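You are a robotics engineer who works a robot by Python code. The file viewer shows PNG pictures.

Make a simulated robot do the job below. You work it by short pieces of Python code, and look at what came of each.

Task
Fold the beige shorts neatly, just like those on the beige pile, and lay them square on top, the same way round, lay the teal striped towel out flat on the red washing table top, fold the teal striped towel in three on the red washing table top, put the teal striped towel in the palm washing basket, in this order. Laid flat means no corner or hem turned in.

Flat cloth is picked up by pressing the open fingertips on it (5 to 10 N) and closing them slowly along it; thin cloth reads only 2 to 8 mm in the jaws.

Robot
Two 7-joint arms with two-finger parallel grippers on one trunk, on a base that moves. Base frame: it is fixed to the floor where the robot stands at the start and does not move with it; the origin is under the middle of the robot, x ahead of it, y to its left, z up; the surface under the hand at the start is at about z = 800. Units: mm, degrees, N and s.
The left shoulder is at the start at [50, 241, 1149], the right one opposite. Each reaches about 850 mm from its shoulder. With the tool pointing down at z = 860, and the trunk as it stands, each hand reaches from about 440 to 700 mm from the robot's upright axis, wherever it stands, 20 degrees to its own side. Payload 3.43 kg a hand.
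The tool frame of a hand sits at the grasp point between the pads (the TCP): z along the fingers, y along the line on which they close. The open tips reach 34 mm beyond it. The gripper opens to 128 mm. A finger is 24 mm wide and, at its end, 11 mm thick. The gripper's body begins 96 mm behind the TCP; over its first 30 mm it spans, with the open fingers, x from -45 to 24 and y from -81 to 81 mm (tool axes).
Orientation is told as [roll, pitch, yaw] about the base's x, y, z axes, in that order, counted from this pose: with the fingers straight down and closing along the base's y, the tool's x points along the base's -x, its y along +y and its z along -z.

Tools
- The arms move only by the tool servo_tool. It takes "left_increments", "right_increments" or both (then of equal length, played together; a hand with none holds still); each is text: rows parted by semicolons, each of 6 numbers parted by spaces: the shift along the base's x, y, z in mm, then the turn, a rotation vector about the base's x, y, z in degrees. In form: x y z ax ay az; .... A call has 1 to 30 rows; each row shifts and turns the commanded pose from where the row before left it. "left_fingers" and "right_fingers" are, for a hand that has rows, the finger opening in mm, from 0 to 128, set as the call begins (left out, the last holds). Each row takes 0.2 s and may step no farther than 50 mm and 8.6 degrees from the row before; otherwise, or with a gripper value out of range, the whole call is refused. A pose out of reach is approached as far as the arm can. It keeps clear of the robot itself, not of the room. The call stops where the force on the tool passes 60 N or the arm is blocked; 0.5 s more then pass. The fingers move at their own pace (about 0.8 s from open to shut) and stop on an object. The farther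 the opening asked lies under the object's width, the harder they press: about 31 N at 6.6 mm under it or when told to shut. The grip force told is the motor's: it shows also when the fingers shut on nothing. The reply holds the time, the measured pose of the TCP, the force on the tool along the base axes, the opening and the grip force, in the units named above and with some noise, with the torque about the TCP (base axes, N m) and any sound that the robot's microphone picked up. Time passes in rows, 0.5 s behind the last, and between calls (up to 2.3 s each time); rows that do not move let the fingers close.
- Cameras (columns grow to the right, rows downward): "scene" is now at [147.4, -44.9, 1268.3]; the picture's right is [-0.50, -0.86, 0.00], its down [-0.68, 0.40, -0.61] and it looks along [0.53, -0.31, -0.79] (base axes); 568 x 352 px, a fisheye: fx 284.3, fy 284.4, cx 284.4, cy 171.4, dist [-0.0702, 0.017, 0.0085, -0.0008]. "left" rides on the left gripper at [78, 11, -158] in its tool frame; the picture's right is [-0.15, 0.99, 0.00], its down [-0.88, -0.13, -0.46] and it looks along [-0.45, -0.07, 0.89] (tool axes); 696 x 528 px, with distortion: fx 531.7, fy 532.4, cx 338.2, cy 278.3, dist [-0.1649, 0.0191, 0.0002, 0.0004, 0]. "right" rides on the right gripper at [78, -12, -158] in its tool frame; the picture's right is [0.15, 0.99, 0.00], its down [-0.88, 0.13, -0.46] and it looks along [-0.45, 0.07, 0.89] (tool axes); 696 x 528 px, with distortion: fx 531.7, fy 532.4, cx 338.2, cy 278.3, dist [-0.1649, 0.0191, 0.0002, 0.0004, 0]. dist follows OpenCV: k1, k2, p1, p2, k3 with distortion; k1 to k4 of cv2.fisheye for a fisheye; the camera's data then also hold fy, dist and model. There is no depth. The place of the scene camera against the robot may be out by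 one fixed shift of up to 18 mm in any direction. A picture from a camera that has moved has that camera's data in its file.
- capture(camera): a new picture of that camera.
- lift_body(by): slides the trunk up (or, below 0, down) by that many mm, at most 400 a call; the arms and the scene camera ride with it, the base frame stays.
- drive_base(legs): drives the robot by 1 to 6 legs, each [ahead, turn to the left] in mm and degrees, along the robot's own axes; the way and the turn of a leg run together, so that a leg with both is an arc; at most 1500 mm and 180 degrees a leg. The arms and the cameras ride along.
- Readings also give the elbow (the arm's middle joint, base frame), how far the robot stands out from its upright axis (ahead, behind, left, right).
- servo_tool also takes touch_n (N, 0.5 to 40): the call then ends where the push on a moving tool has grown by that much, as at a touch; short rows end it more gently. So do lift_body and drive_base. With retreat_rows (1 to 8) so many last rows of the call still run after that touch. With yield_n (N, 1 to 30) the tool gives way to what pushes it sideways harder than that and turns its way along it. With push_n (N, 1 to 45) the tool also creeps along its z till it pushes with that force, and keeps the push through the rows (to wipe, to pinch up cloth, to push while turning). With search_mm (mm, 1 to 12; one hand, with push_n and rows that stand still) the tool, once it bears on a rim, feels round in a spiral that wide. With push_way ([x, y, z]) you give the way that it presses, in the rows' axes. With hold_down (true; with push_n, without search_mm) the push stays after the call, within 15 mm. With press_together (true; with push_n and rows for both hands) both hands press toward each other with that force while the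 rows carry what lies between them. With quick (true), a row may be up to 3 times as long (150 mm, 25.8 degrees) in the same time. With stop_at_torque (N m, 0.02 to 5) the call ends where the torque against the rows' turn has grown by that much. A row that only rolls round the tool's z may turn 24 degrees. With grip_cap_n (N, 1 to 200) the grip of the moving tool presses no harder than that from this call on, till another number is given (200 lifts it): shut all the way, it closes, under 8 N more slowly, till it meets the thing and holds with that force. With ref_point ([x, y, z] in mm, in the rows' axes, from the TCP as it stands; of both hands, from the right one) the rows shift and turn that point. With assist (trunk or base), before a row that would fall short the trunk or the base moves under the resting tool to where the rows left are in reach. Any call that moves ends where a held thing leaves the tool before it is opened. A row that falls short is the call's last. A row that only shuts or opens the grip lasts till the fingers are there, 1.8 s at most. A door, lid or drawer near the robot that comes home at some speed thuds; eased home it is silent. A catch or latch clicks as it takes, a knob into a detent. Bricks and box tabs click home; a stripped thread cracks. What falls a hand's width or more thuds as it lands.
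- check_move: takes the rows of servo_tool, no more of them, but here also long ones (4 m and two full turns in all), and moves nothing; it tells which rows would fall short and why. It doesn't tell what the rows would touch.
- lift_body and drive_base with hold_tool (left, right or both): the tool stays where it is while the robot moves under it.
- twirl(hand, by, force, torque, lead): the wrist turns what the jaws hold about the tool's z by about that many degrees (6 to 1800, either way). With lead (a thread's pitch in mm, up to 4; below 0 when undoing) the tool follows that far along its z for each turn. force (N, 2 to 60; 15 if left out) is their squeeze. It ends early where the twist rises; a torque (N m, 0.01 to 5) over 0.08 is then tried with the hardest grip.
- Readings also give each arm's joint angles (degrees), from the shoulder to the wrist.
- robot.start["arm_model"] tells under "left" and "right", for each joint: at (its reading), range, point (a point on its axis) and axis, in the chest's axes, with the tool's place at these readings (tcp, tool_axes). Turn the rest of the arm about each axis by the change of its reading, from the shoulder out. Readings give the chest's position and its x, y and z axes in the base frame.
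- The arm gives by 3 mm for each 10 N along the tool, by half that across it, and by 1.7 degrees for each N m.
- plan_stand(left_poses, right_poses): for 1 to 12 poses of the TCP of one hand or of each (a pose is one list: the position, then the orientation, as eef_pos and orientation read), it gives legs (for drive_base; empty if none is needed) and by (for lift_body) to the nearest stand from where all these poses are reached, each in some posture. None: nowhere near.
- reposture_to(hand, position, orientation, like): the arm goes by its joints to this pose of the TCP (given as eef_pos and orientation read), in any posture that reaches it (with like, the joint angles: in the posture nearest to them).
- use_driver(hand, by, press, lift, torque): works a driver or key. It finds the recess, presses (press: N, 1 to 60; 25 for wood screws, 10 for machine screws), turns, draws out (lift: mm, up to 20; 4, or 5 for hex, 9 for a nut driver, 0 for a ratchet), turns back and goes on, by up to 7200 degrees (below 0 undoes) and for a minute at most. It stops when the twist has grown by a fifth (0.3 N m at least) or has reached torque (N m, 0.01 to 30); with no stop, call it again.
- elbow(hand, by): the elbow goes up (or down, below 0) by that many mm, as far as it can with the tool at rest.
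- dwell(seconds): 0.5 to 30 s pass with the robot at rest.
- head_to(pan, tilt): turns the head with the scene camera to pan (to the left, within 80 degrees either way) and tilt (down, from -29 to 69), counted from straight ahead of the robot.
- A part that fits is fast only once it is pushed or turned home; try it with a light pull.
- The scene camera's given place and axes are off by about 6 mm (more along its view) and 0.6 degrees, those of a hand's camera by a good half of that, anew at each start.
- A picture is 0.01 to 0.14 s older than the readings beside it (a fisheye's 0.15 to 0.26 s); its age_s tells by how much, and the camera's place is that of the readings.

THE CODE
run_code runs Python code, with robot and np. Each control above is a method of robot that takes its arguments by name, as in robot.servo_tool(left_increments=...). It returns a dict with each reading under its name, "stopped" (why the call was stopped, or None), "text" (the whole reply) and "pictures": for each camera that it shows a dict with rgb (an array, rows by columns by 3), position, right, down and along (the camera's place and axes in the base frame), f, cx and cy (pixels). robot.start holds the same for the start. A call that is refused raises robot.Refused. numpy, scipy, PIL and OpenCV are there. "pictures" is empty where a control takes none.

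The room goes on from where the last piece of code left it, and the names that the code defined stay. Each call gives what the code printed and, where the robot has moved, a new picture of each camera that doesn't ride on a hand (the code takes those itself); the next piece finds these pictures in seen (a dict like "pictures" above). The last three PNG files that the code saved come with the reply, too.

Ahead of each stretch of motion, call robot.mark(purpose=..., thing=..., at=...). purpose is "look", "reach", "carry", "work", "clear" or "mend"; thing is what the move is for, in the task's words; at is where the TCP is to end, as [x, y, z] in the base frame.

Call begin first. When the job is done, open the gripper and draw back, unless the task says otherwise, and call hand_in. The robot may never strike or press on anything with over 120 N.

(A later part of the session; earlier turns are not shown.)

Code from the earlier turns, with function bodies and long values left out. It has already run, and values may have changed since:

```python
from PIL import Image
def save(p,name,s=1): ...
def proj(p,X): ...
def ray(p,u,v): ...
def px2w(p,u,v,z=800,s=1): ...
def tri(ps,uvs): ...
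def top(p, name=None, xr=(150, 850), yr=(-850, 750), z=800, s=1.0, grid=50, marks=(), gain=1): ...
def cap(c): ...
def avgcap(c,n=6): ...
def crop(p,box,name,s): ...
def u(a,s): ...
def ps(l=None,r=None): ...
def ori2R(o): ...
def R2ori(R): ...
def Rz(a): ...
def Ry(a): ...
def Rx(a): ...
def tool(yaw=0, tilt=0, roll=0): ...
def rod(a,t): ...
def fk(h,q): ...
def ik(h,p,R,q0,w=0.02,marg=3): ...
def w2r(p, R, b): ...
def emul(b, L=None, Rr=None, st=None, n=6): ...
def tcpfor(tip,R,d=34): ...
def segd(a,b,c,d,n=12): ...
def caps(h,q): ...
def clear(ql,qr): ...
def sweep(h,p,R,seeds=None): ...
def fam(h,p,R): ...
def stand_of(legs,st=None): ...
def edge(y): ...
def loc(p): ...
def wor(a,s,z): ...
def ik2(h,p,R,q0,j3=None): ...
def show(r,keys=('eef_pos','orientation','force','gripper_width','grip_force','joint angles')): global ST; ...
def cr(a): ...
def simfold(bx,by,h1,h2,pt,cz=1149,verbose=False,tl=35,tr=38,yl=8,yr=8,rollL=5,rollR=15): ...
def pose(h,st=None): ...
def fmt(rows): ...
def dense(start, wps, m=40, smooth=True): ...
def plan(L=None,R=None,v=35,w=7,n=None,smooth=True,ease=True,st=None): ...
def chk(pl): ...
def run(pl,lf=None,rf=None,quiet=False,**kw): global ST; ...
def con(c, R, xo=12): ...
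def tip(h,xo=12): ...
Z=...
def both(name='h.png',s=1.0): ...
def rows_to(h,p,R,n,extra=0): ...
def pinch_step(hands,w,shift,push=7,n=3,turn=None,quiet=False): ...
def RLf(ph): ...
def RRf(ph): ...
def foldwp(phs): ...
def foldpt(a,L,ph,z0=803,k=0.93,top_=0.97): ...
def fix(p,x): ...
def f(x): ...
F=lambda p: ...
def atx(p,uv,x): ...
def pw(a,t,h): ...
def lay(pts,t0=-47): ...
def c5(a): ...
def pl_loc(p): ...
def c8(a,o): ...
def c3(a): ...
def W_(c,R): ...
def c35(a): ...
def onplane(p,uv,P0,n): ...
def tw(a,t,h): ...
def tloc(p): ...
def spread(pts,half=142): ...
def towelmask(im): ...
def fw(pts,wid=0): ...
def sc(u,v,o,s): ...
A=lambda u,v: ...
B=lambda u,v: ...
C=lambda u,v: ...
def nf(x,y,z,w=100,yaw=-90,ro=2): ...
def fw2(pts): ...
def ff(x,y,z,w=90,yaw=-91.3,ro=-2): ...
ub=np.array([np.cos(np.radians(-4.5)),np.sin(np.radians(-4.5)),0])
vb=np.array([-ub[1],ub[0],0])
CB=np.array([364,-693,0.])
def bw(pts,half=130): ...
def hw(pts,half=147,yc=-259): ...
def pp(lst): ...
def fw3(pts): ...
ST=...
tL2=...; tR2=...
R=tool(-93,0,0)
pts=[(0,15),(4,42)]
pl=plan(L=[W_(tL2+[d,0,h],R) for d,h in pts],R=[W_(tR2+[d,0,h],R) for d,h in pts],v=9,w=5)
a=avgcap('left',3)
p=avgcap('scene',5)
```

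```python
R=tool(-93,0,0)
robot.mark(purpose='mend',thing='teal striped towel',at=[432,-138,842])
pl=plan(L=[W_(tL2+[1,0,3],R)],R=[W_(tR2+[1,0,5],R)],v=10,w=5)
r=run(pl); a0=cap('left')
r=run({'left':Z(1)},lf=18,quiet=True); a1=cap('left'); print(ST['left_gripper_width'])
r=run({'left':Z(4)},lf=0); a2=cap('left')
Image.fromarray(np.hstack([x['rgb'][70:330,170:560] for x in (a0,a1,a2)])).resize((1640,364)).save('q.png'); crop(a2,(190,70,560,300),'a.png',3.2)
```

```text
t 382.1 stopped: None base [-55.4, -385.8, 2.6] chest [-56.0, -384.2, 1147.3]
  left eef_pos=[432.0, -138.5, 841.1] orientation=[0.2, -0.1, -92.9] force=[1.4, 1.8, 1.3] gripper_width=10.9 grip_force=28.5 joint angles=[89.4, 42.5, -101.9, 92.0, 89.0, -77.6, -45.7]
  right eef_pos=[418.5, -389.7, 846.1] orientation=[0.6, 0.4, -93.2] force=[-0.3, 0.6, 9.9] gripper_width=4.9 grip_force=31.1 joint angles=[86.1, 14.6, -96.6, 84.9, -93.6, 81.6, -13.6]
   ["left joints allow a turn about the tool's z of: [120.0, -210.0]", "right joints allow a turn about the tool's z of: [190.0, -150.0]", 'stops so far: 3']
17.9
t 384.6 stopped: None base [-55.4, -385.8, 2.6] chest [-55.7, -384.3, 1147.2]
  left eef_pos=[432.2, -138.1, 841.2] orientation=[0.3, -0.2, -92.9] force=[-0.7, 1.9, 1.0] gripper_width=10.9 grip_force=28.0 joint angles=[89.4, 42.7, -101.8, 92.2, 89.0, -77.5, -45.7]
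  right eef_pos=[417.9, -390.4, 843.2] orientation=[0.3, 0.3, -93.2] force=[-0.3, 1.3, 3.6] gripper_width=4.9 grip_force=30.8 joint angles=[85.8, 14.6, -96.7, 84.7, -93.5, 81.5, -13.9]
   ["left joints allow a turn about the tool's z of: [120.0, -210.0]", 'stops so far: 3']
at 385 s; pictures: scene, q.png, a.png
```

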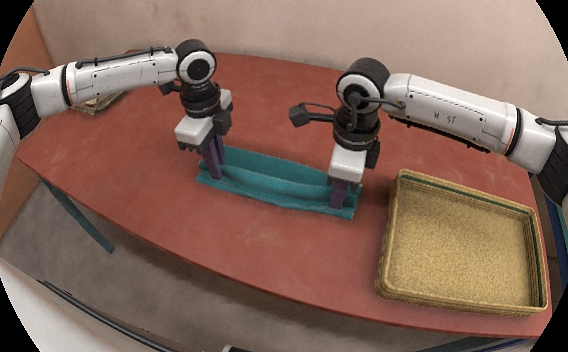

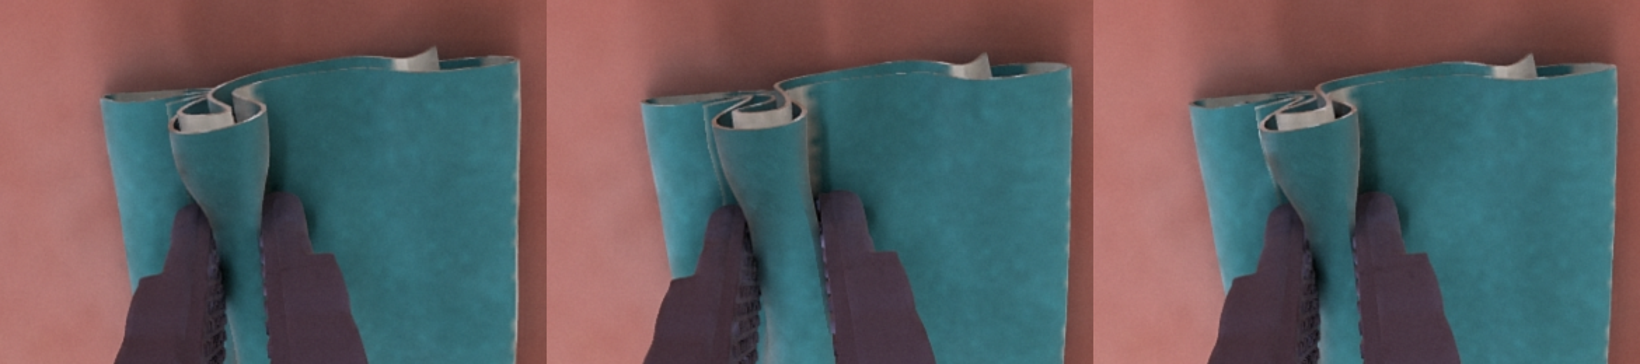

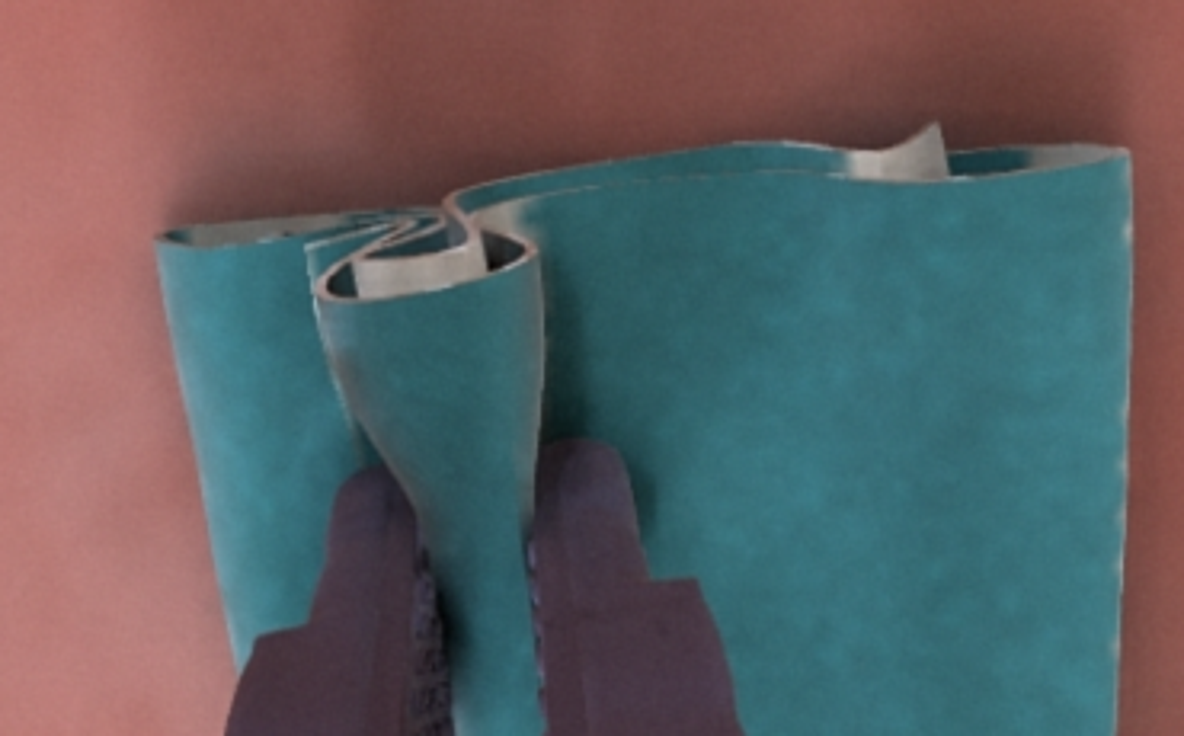

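```python
R=tool(-93,0,0)
robot.mark(purpose='carry',thing='teal striped towel',at=[354,-692,846])
pts=[(2,30),(6,78)]
pl=plan(L=[W_(tL2+[d,0,h],R) for d,h in pts],R=[W_(tR2+[d,0,h],R) for d,h in pts],v=11,w=5)
r=run(pl)
a=avgcap('left',3); b=avgcap('right',3); both(); p=avgcap('scene',5); crop(p,(160,100,400,260),'c.png',5); crop(a,(190,70,560,300),'a.png',3.2)
```

```text
t 386.6 stopped: None base [-55.4, -385.8, 2.6] chest [-55.5, -384.4, 1147.0]
  left eef_pos=[438.0, -138.5, 915.0] orientation=[-0.2, 0.2, -93.0] force=[1.1, 1.2, -0.8] gripper_width=10.9 grip_force=28.4 joint angles=[96.7, 42.3, -98.8, 91.5, 94.9, -85.9, -46.8]
  right eef_pos=[422.5, -391.4, 913.6] orientation=[-0.3, 0.1, -92.7] force=[-0.2, -0.8, 0.3] gripper_width=4.9 grip_force=31.1 joint angles=[92.0, 14.9, -92.3, 84.4, -87.6, 88.4, -15.5]
   ["left joints allow a turn about the tool's z of: [120.0, -220.0]", "right joints allow a turn about the tool's z of: [190.0, -150.0]", 'stops so far: 3']
at 387 s; pictures: scene, h.png, c.png, a.png
```

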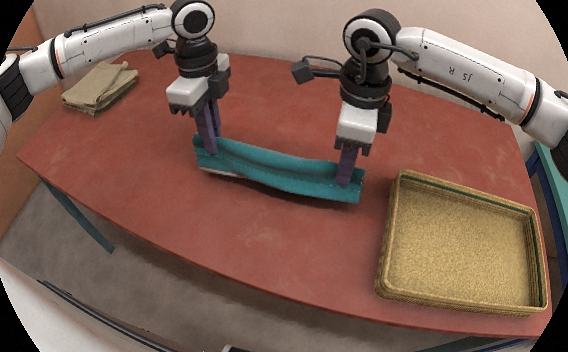

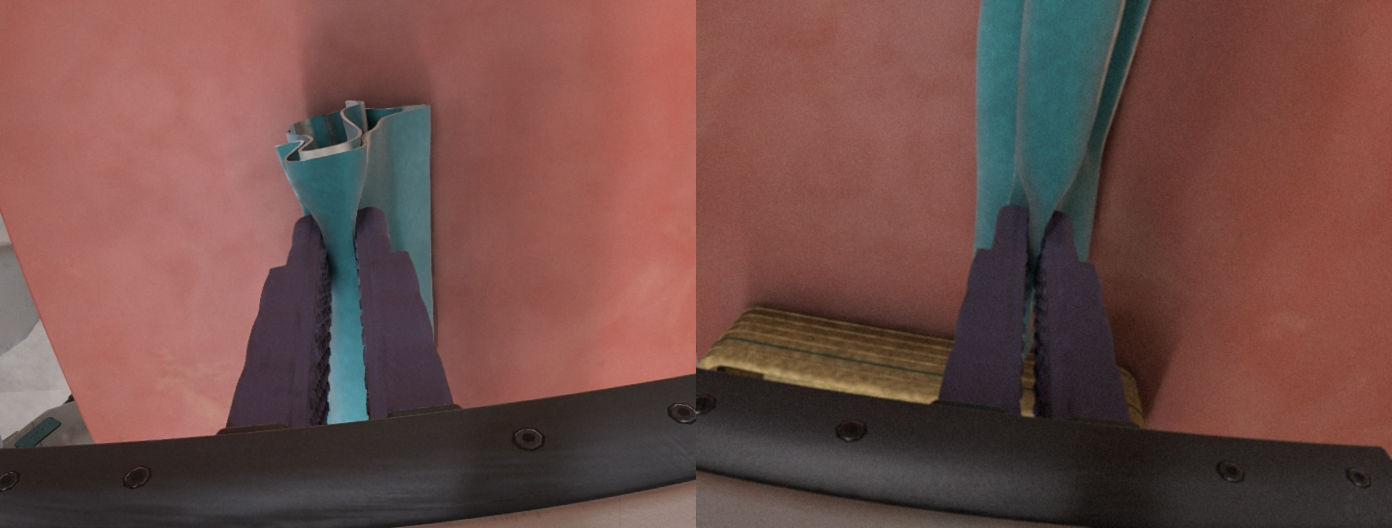

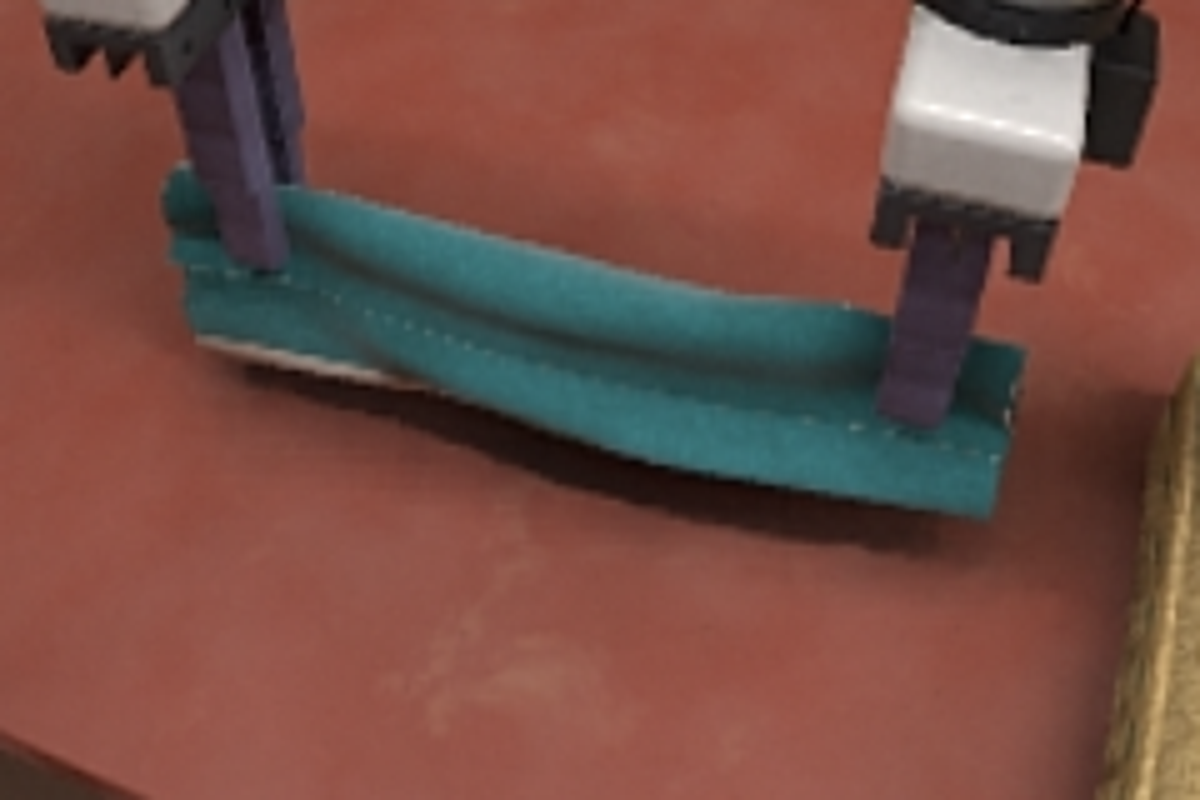

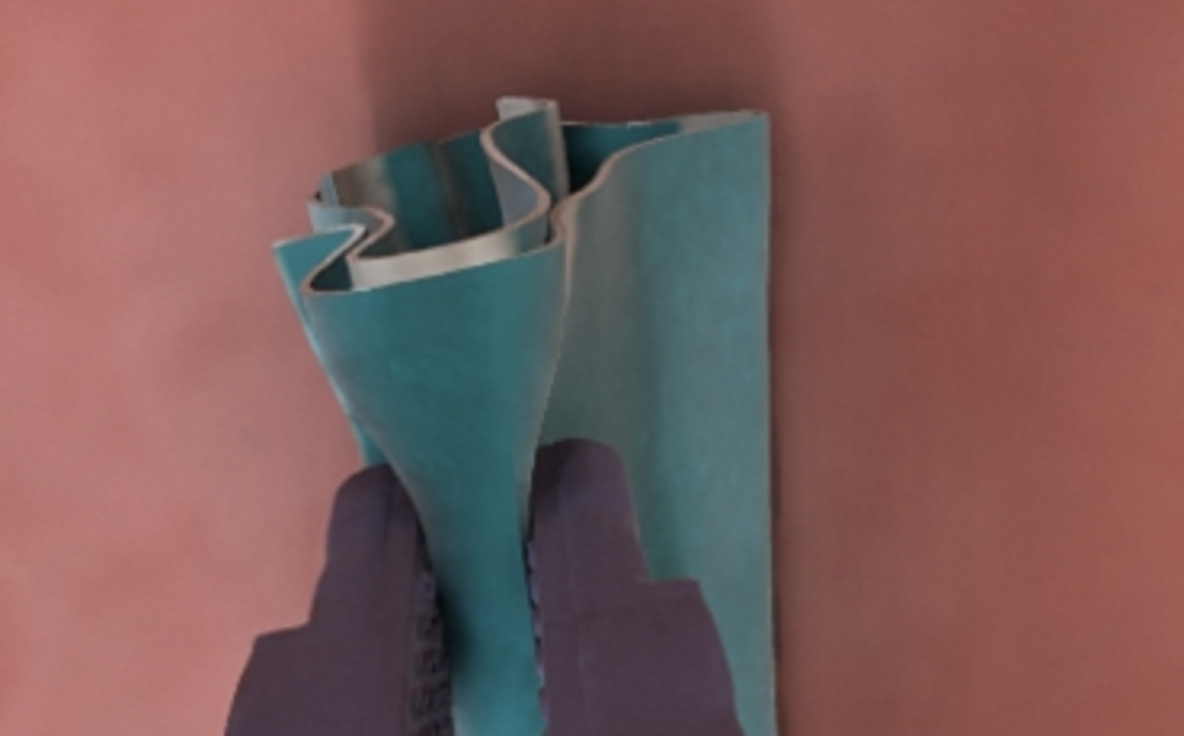

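```python
R=tool(-93,0,0)
pts=[(12,130),(12,205)]
pl=plan(L=[W_(tL2+[d,0,h],R) for d,h in pts],R=[W_(tR2+[d,0,h],R) for d,h in pts],v=14,w=5)
r=run(pl)
a=avgcap('left',3); b=avgcap('right',3); both(); p=avgcap('scene',5); crop(p,(150,40,420,230),'c.png',4.4); crop(a,(190,70,560,300),'a.png',3.2); PF=F(p)
```

```text
t 389.8 stopped: None base [-55.4, -385.8, 2.6] chest [-55.5, -384.4, 1147.6]
  left eef_pos=[443.9, -137.8, 1042.2] orientation=[-0.1, -0.2, -92.9] force=[-1.3, 1.0, -0.7] gripper_width=10.9 grip_force=28.1 joint angles=[108.8, 39.7, -94.4, 84.6, 103.9, -98.8, -49.8]
  right eef_pos=[429.2, -390.8, 1041.8] orientation=[0.1, -0.1, -93.0] force=[-0.1, 0.6, -0.8] gripper_width=4.9 grip_force=31.4 joint angles=[103.3, 12.4, -85.0, 77.4, -79.0, 100.5, -18.1]
   ["left joints allow a turn about the tool's z of: [120.0, -230.0]", "right joints allow a turn about the tool's z of: [220.0, -150.0]", 'stops so far: 3']
at 390 s; pictures: scene, h.png, c.png, a.png
```

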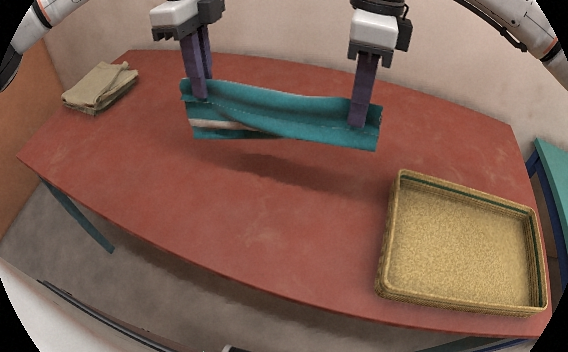

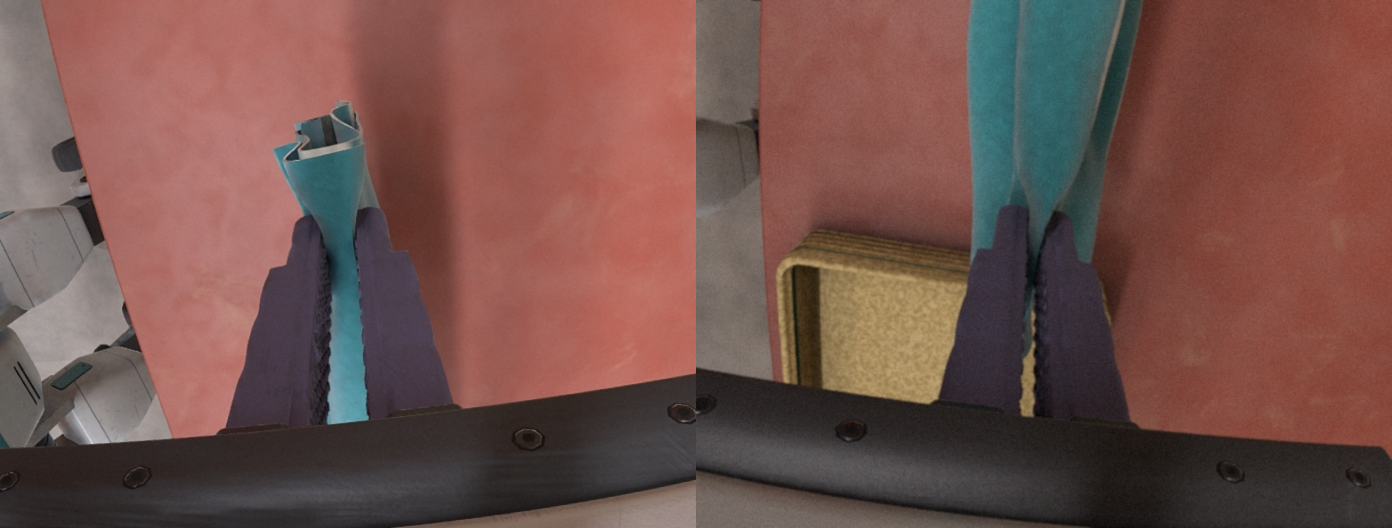

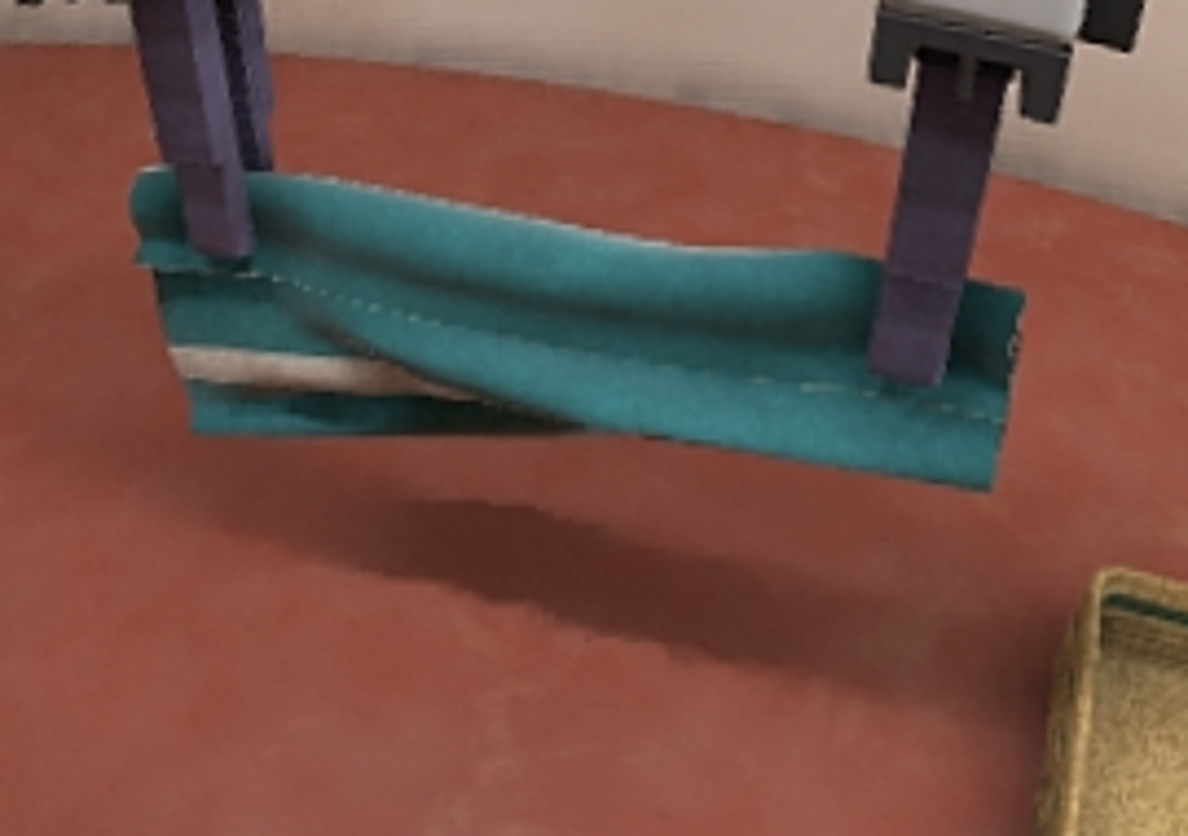

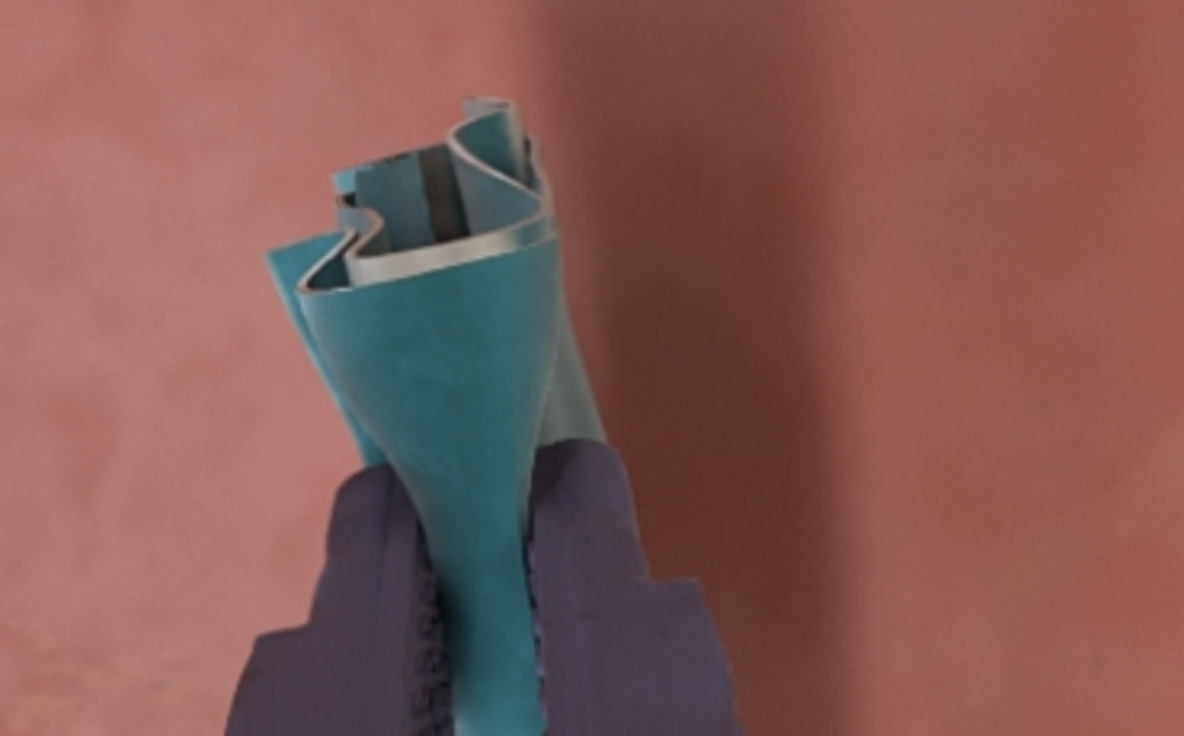

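```python
print('belly',onplane(PF,sc(195,433,(150,40),4.4),np.array([445,-138,0.]),np.array([1,-0.058,0])))
r=robot.drive_base(legs=[[0,-19]]); ST=r; show(r); print(tip('left',0),tip('right',0))
def bw(pts,half=126.7,dy=0):
    WL=[];WR=[]
    for d,z,ro in pts:
        R=tool(-94.3,0,ro); c=CB+(d-10)*ub+dy*vb+[0,0,z]; WL.append(W_(c+half*vb,R)); WR.append(W_(c-half*vb,R))
    return WL,WR
# rigid blend of the hand pair from here to above the basket
tl=tip('left',0); tr=tip('right',0); c0=(tl+tr)/2; y0=ST['left_orientation'][2]; a0=np.degrees(np.arctan2(-(tl-tr)[0],(tl-tr)[1]))
c1=CB+25*ub+[0,0,1000]; WL=[];WR=[]
for k in (0.33,0.66,1):
    an=np.radians(a0+(-4.5-a0)*k); v_=np.array([-np.sin(an),np.cos(an),0]); c=c0+(c1-c0)*k; R=tool(y0+(-94.3-y0)*k,0,0)
    WL.append(W_(c+126.7*v_,R)); WR.append(W_(c-126.7*v_,R))
pl=plan(L=WL,R=WR,v=20,w=4)
if not r['stopped'] and chk(pl):
    r=run(pl); print(r['left_elbow'],r['right_elbow'])
    r=robot.head_to(pan=-18,tilt=50); ST=r
    a,b=both(); p=avgcap('scene',4); crop(p,(0,0,568,352),'s.png',2.2); print(tip('left',0),tip('right',0))
```

```text
belly [448. -88. 891.]
t 392.0 stopped: None base [-53.5, -382.8, -16.0] chest [-55.4, -384.5, 1147.6]
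  left eef_pos=[496.0, -310.5, 1042.6] orientation=[0.3, -0.1, -111.7] force=[-0.9, 0.9, -1.5] gripper_width=10.9 grip_force=27.5 joint angles=[108.8, 39.8, -94.3, 85.2, 103.7, -98.7, -49.6]
  right eef_pos=[401.6, -545.6, 1041.1] orientation=[0.1, -0.2, -111.9] force=[0.0, 0.0, -0.6] gripper_width=4.9 grip_force=30.9 joint angles=[103.3, 12.5, -85.0, 77.5, -79.1, 100.4, -17.7]
   ['stops so far: 3']
[ 496.1 -310.6 1008.6] [ 401.6 -545.7 1007.1]
check: 15 rows: every row is in reach
t 395.5 stopped: None base [-53.4, -382.8, -16.0] chest [-55.4, -384.4, 1147.5]
  left eef_pos=[398.8, -568.7, 1033.3] orientation=[-0.1, -0.1, -94.2] force=[0.3, 2.1, -0.4] gripper_width=10.9 grip_force=28.2 joint angles=[107.0, -1.4, -92.4, 63.6, 106.7, -95.0, -12.6]
  right eef_pos=[379.0, -821.3, 1033.8] orientation=[0.0, -0.3, -94.3] force=[-1.1, -0.4, -0.7] gripper_width=4.9 grip_force=30.2 joint angles=[100.8, 43.2, -84.7, 75.4, -85.7, 104.4, -68.9]
   ["left joints allow a turn about the tool's z of: [160.0, -190.0]", "right joints allow a turn about the tool's z of: [240.0, -100.0]", 'stops so far: 3']
[337.0, -276.0, 1237.0] [95.0, -886.0, 1194.0]
[ 398.4 -569.   999.7] [ 378.9 -821.5  999.7]
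at 397 s; pictures: scene, h.png, s.png
```

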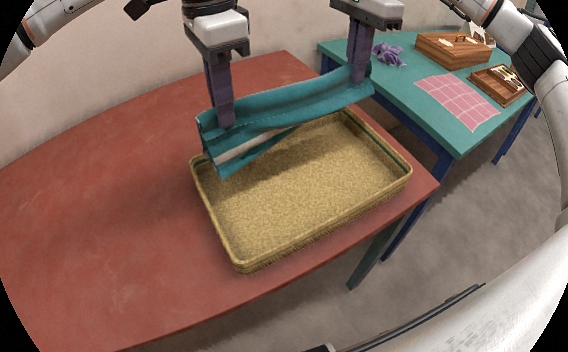

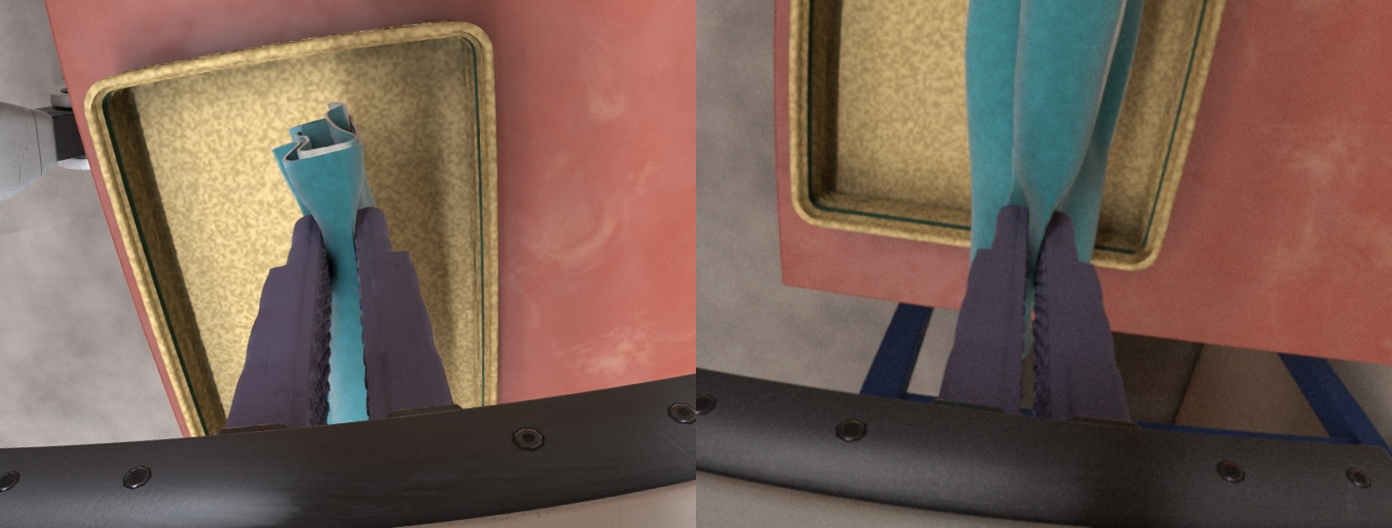

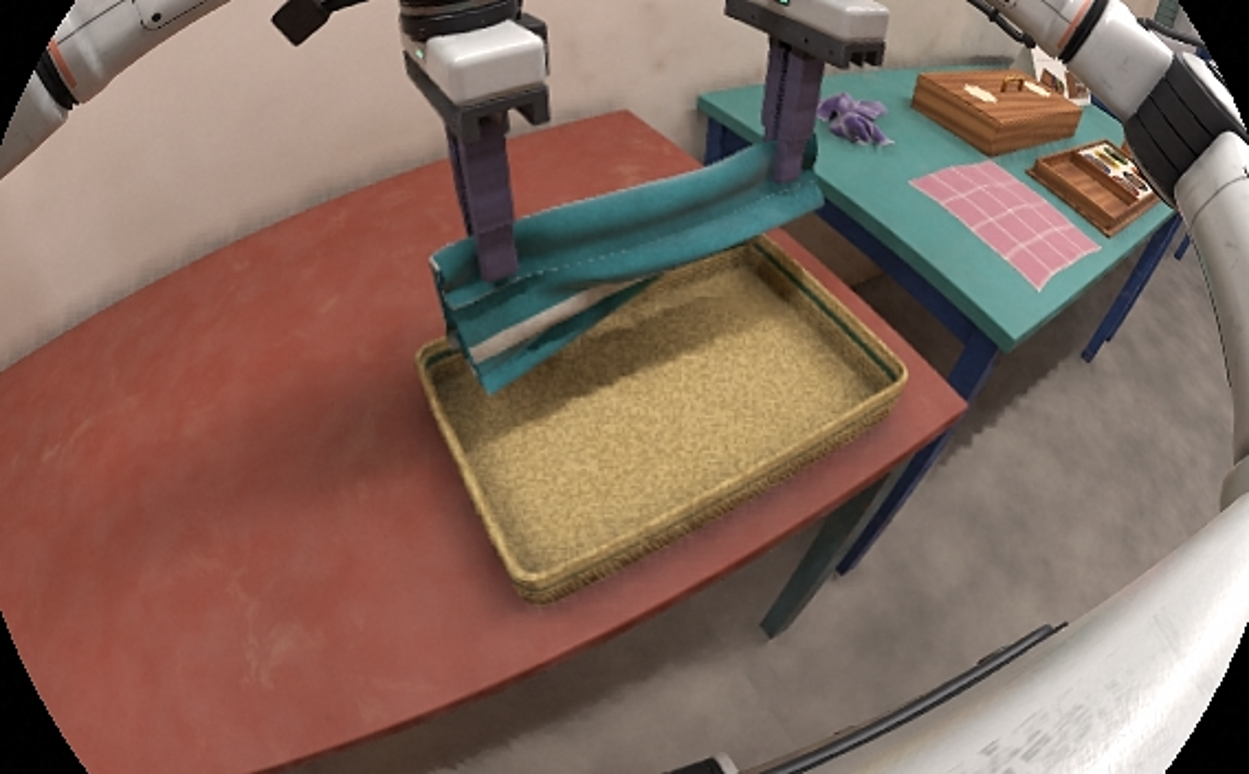

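```python
PF=F(p)
top(a,'c1.png',xr=(200,540),yr=(-700,-460),s=2.3,grid=20,z=858); top(b,'d1.png',xr=(200,540),yr=(-930,-690),s=2.3,grid=20,z=858,gain=1.3)
Image.fromarray(np.hstack([np.array(Image.open('c1.png')),np.array(Image.open('d1.png'))])).save('e.png')
print('rim far-left',tri([a,PF],[(481,27),sc(419,350,(0,0),2.2)]),'near-left',tri([a,PF],[(90,88),sc(530,584,(0,0),2.2)]))
print('rim near-right',tri([b,PF],[(797-696,219),sc(907,378,(0,0),2.2)]),'far-right',tri([b,PF],[(1155-696,264),sc(762,235,(0,0),2.2)]))
print('belly',tri([a,PF],[(296,124),sc(489,392,(0,0),2.2)]))
```

```text
rim far-left (array([ 495.4, -513. ,  863.9]), [2.5, 2.5]) near-left (array([ 250.4, -492.5,  850.3]), [2.1, 2.1])
rim near-right (array([ 217.9, -878.9,  851.8]), [2.9, 2.9]) far-right (array([ 470.8, -909.1,  839.8]), [5.8, 5.8])
belly (array([ 380.8, -538.8,  903.7]), [2.9, 2.9])
at 397 s; pictures: c1.png, d1.png, e.png
```

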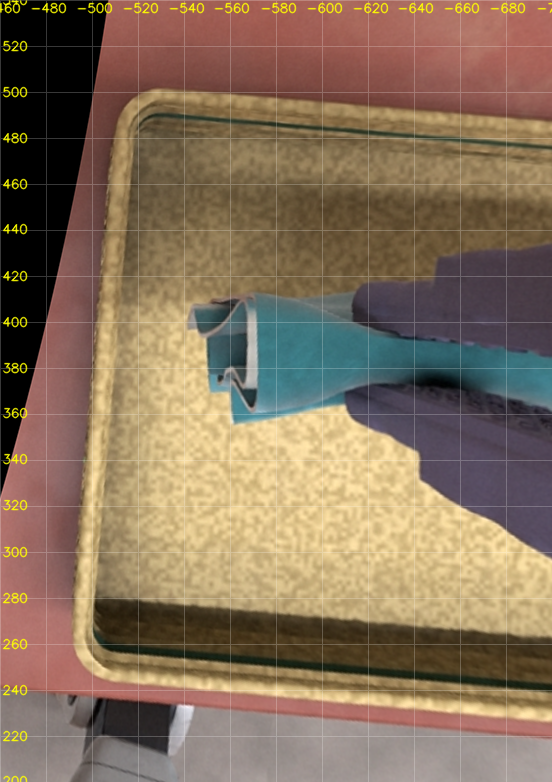

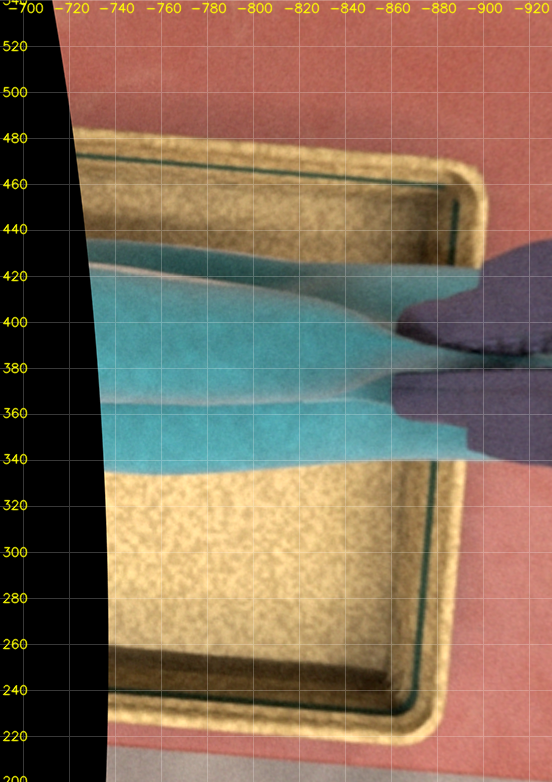

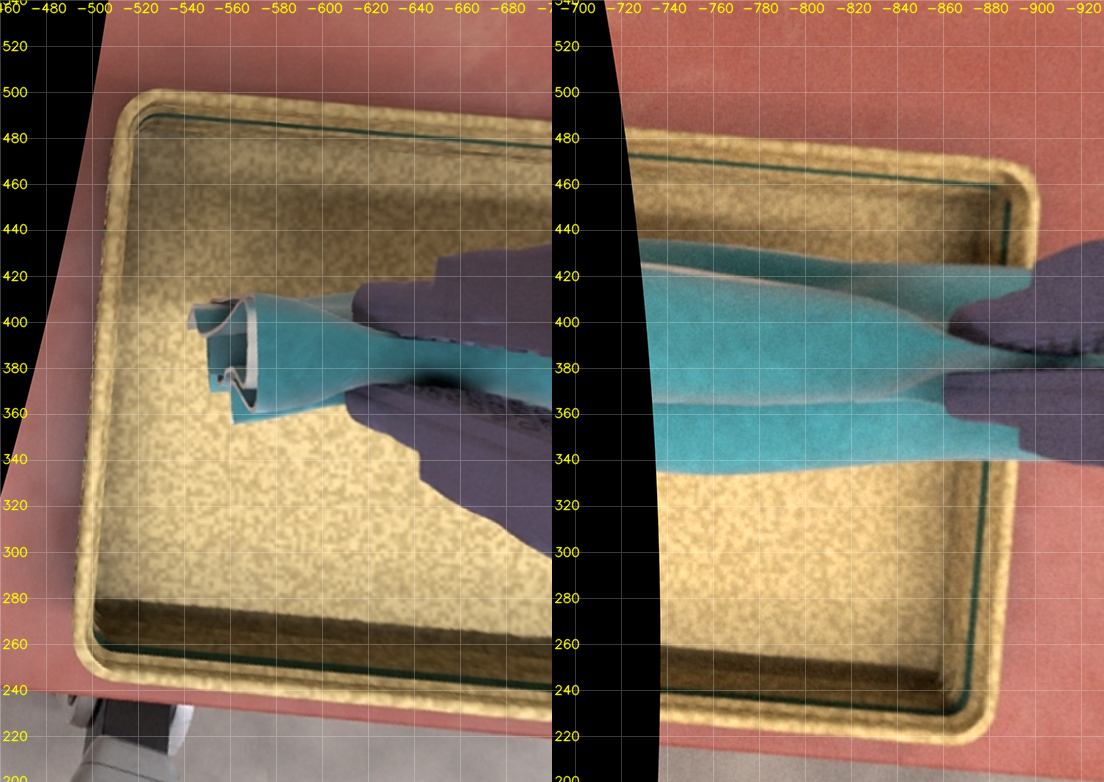

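```python
CB=np.array([358,-696,0.])
WL,WR=bw([(36,935,0),(32,895,0),(20,866,0),(2,846,0)])
pl=plan(L=WL,R=WR,v=12,w=4)
if chk(pl):
    r=run(pl)
    a,b=both(); p=avgcap('scene',4); crop(p,(170,70,430,290),'c.png',4.6); print(tip('left',0),tip('right',0))
```

```text
check: 15 rows: every row is in reach
t 400.4 stopped: None base [-53.4, -382.8, -16.0] chest [-55.5, -384.3, 1147.6]
  left eef_pos=[360.5, -568.3, 879.7] orientation=[-0.1, -0.1, -94.3] force=[1.4, 1.5, 1.2] gripper_width=10.9 grip_force=28.5 joint angles=[94.7, 0.0, -102.1, 77.0, 97.5, -79.2, -2.3]
  right eef_pos=[339.9, -821.4, 879.9] orientation=[-0.1, 0.3, -94.4] force=[0.0, 1.2, -0.1] gripper_width=4.9 grip_force=31.1 joint angles=[86.3, 52.9, -90.4, 90.2, -91.9, 86.6, -64.4]
   ["left joints allow a turn about the tool's z of: [170.0, -180.0]", "right joints allow a turn about the tool's z of: [230.0, -100.0]", 'stops so far: 3']
[ 360.4 -568.4  845.7] [ 339.9 -821.2  845.9]
at 401 s; pictures: scene, h.png, c.png
```

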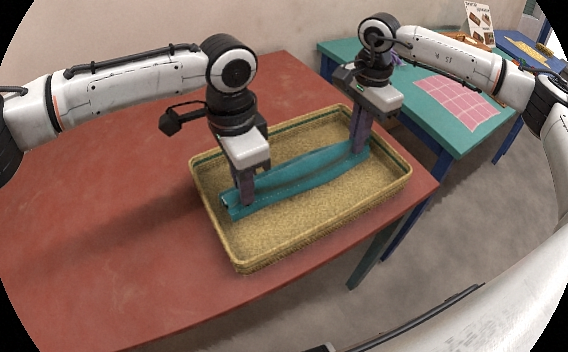

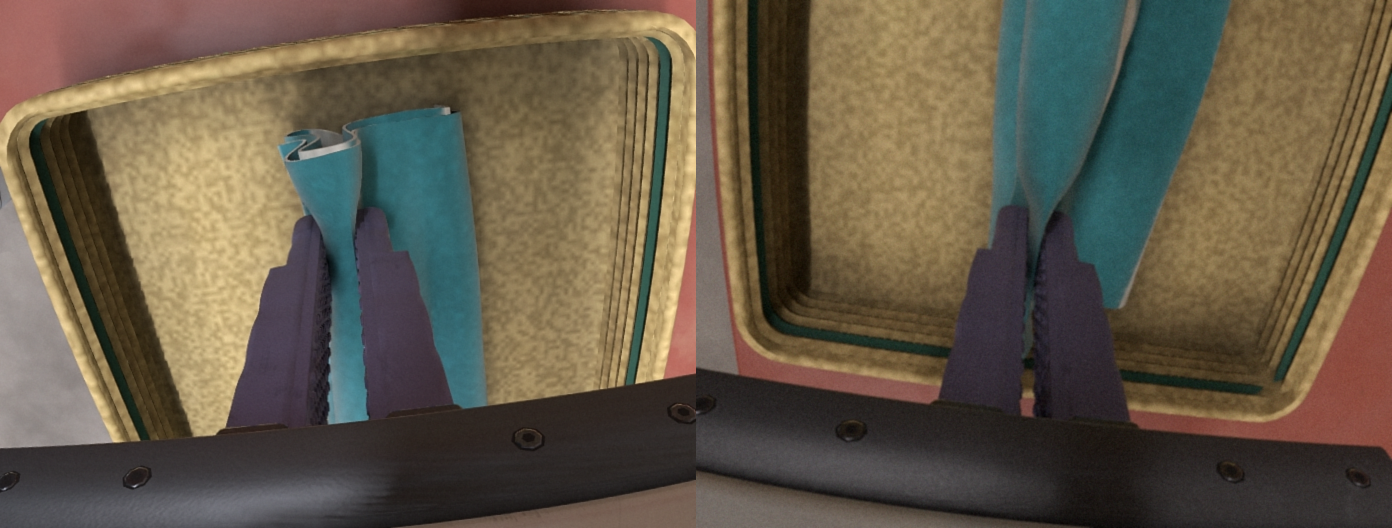

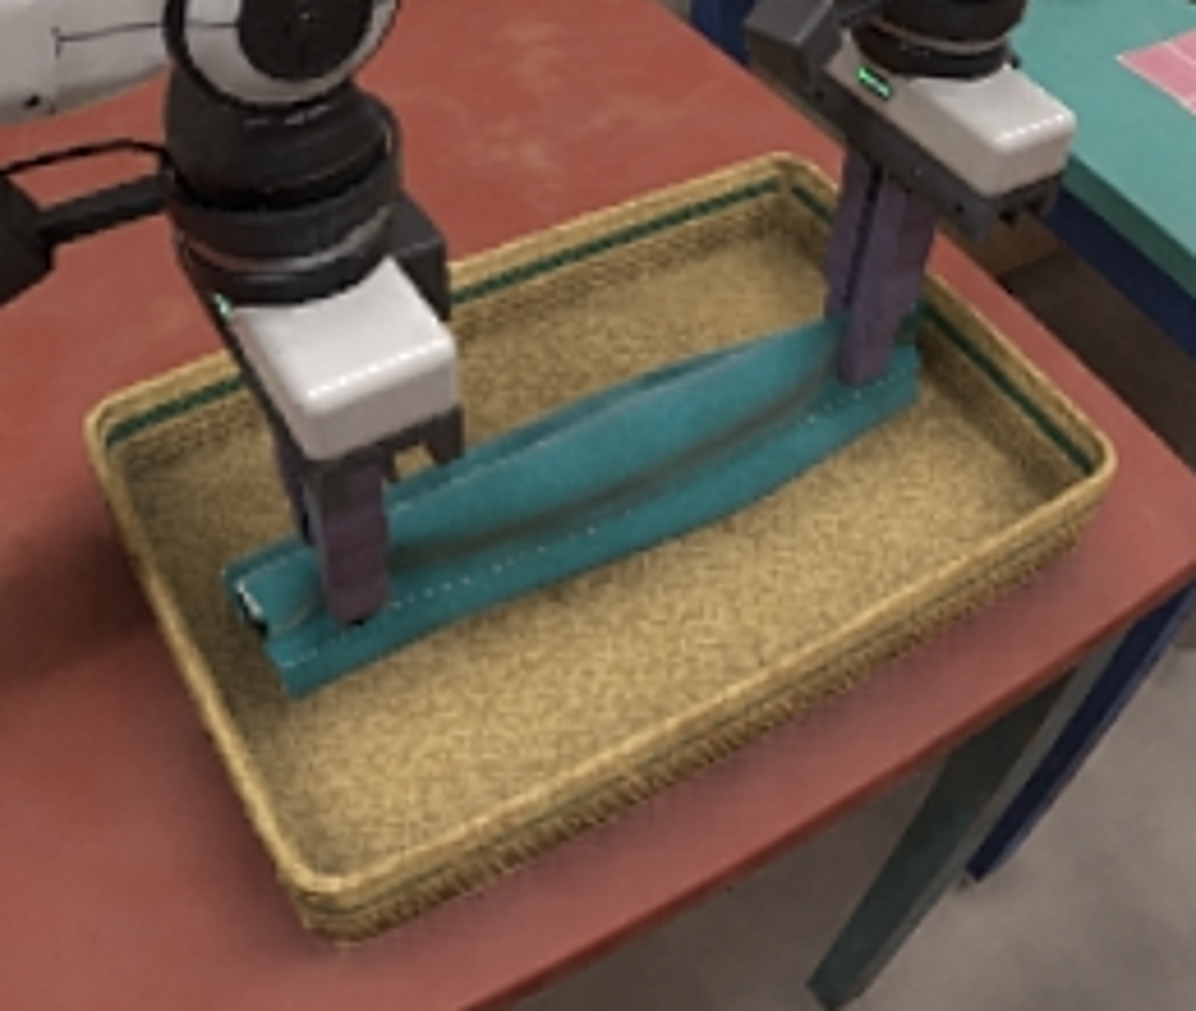

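```python
WL,WR=bw([(-16,850,0),(-10,836,0),(0,822,0)])
pl=plan(L=WL,R=WR,v=7,w=4)
if chk(pl):
    r=run(pl)
    a,b=both(); p=avgcap('scene',4); crop(p,(170,70,430,290),'c.png',4.6); print(tip('left',0),tip('right',0)); crop(a,(190,70,560,300),'a.png',3.2)
```

```text
check: 9 rows: every row is in reach
t 402.6 stopped: None base [-53.5, -382.8, -16.0] chest [-55.5, -384.3, 1147.6]
  left eef_pos=[358.3, -570.0, 855.9] orientation=[0.1, 0.3, -94.2] force=[1.2, 2.1, 1.4] gripper_width=10.9 grip_force=27.6 joint angles=[92.8, -1.2, -104.2, 75.9, 96.2, -77.2, -1.9]
  right eef_pos=[337.9, -822.2, 856.2] orientation=[0.2, 0.1, -94.0] force=[-1.6, -0.1, 0.9] gripper_width=4.9 grip_force=30.9 joint angles=[83.7, 53.1, -91.1, 90.4, -93.8, 83.7, -64.7]
   ["left joints allow a turn about the tool's z of: [170.0, -180.0]", "right joints allow a turn about the tool's z of: [230.0, -100.0]", 'stops so far: 3']
[ 358.4 -569.8  821.9] [ 338.  -822.1  822.2]
at 403 s; pictures: scene, h.png, c.png, a.png
```

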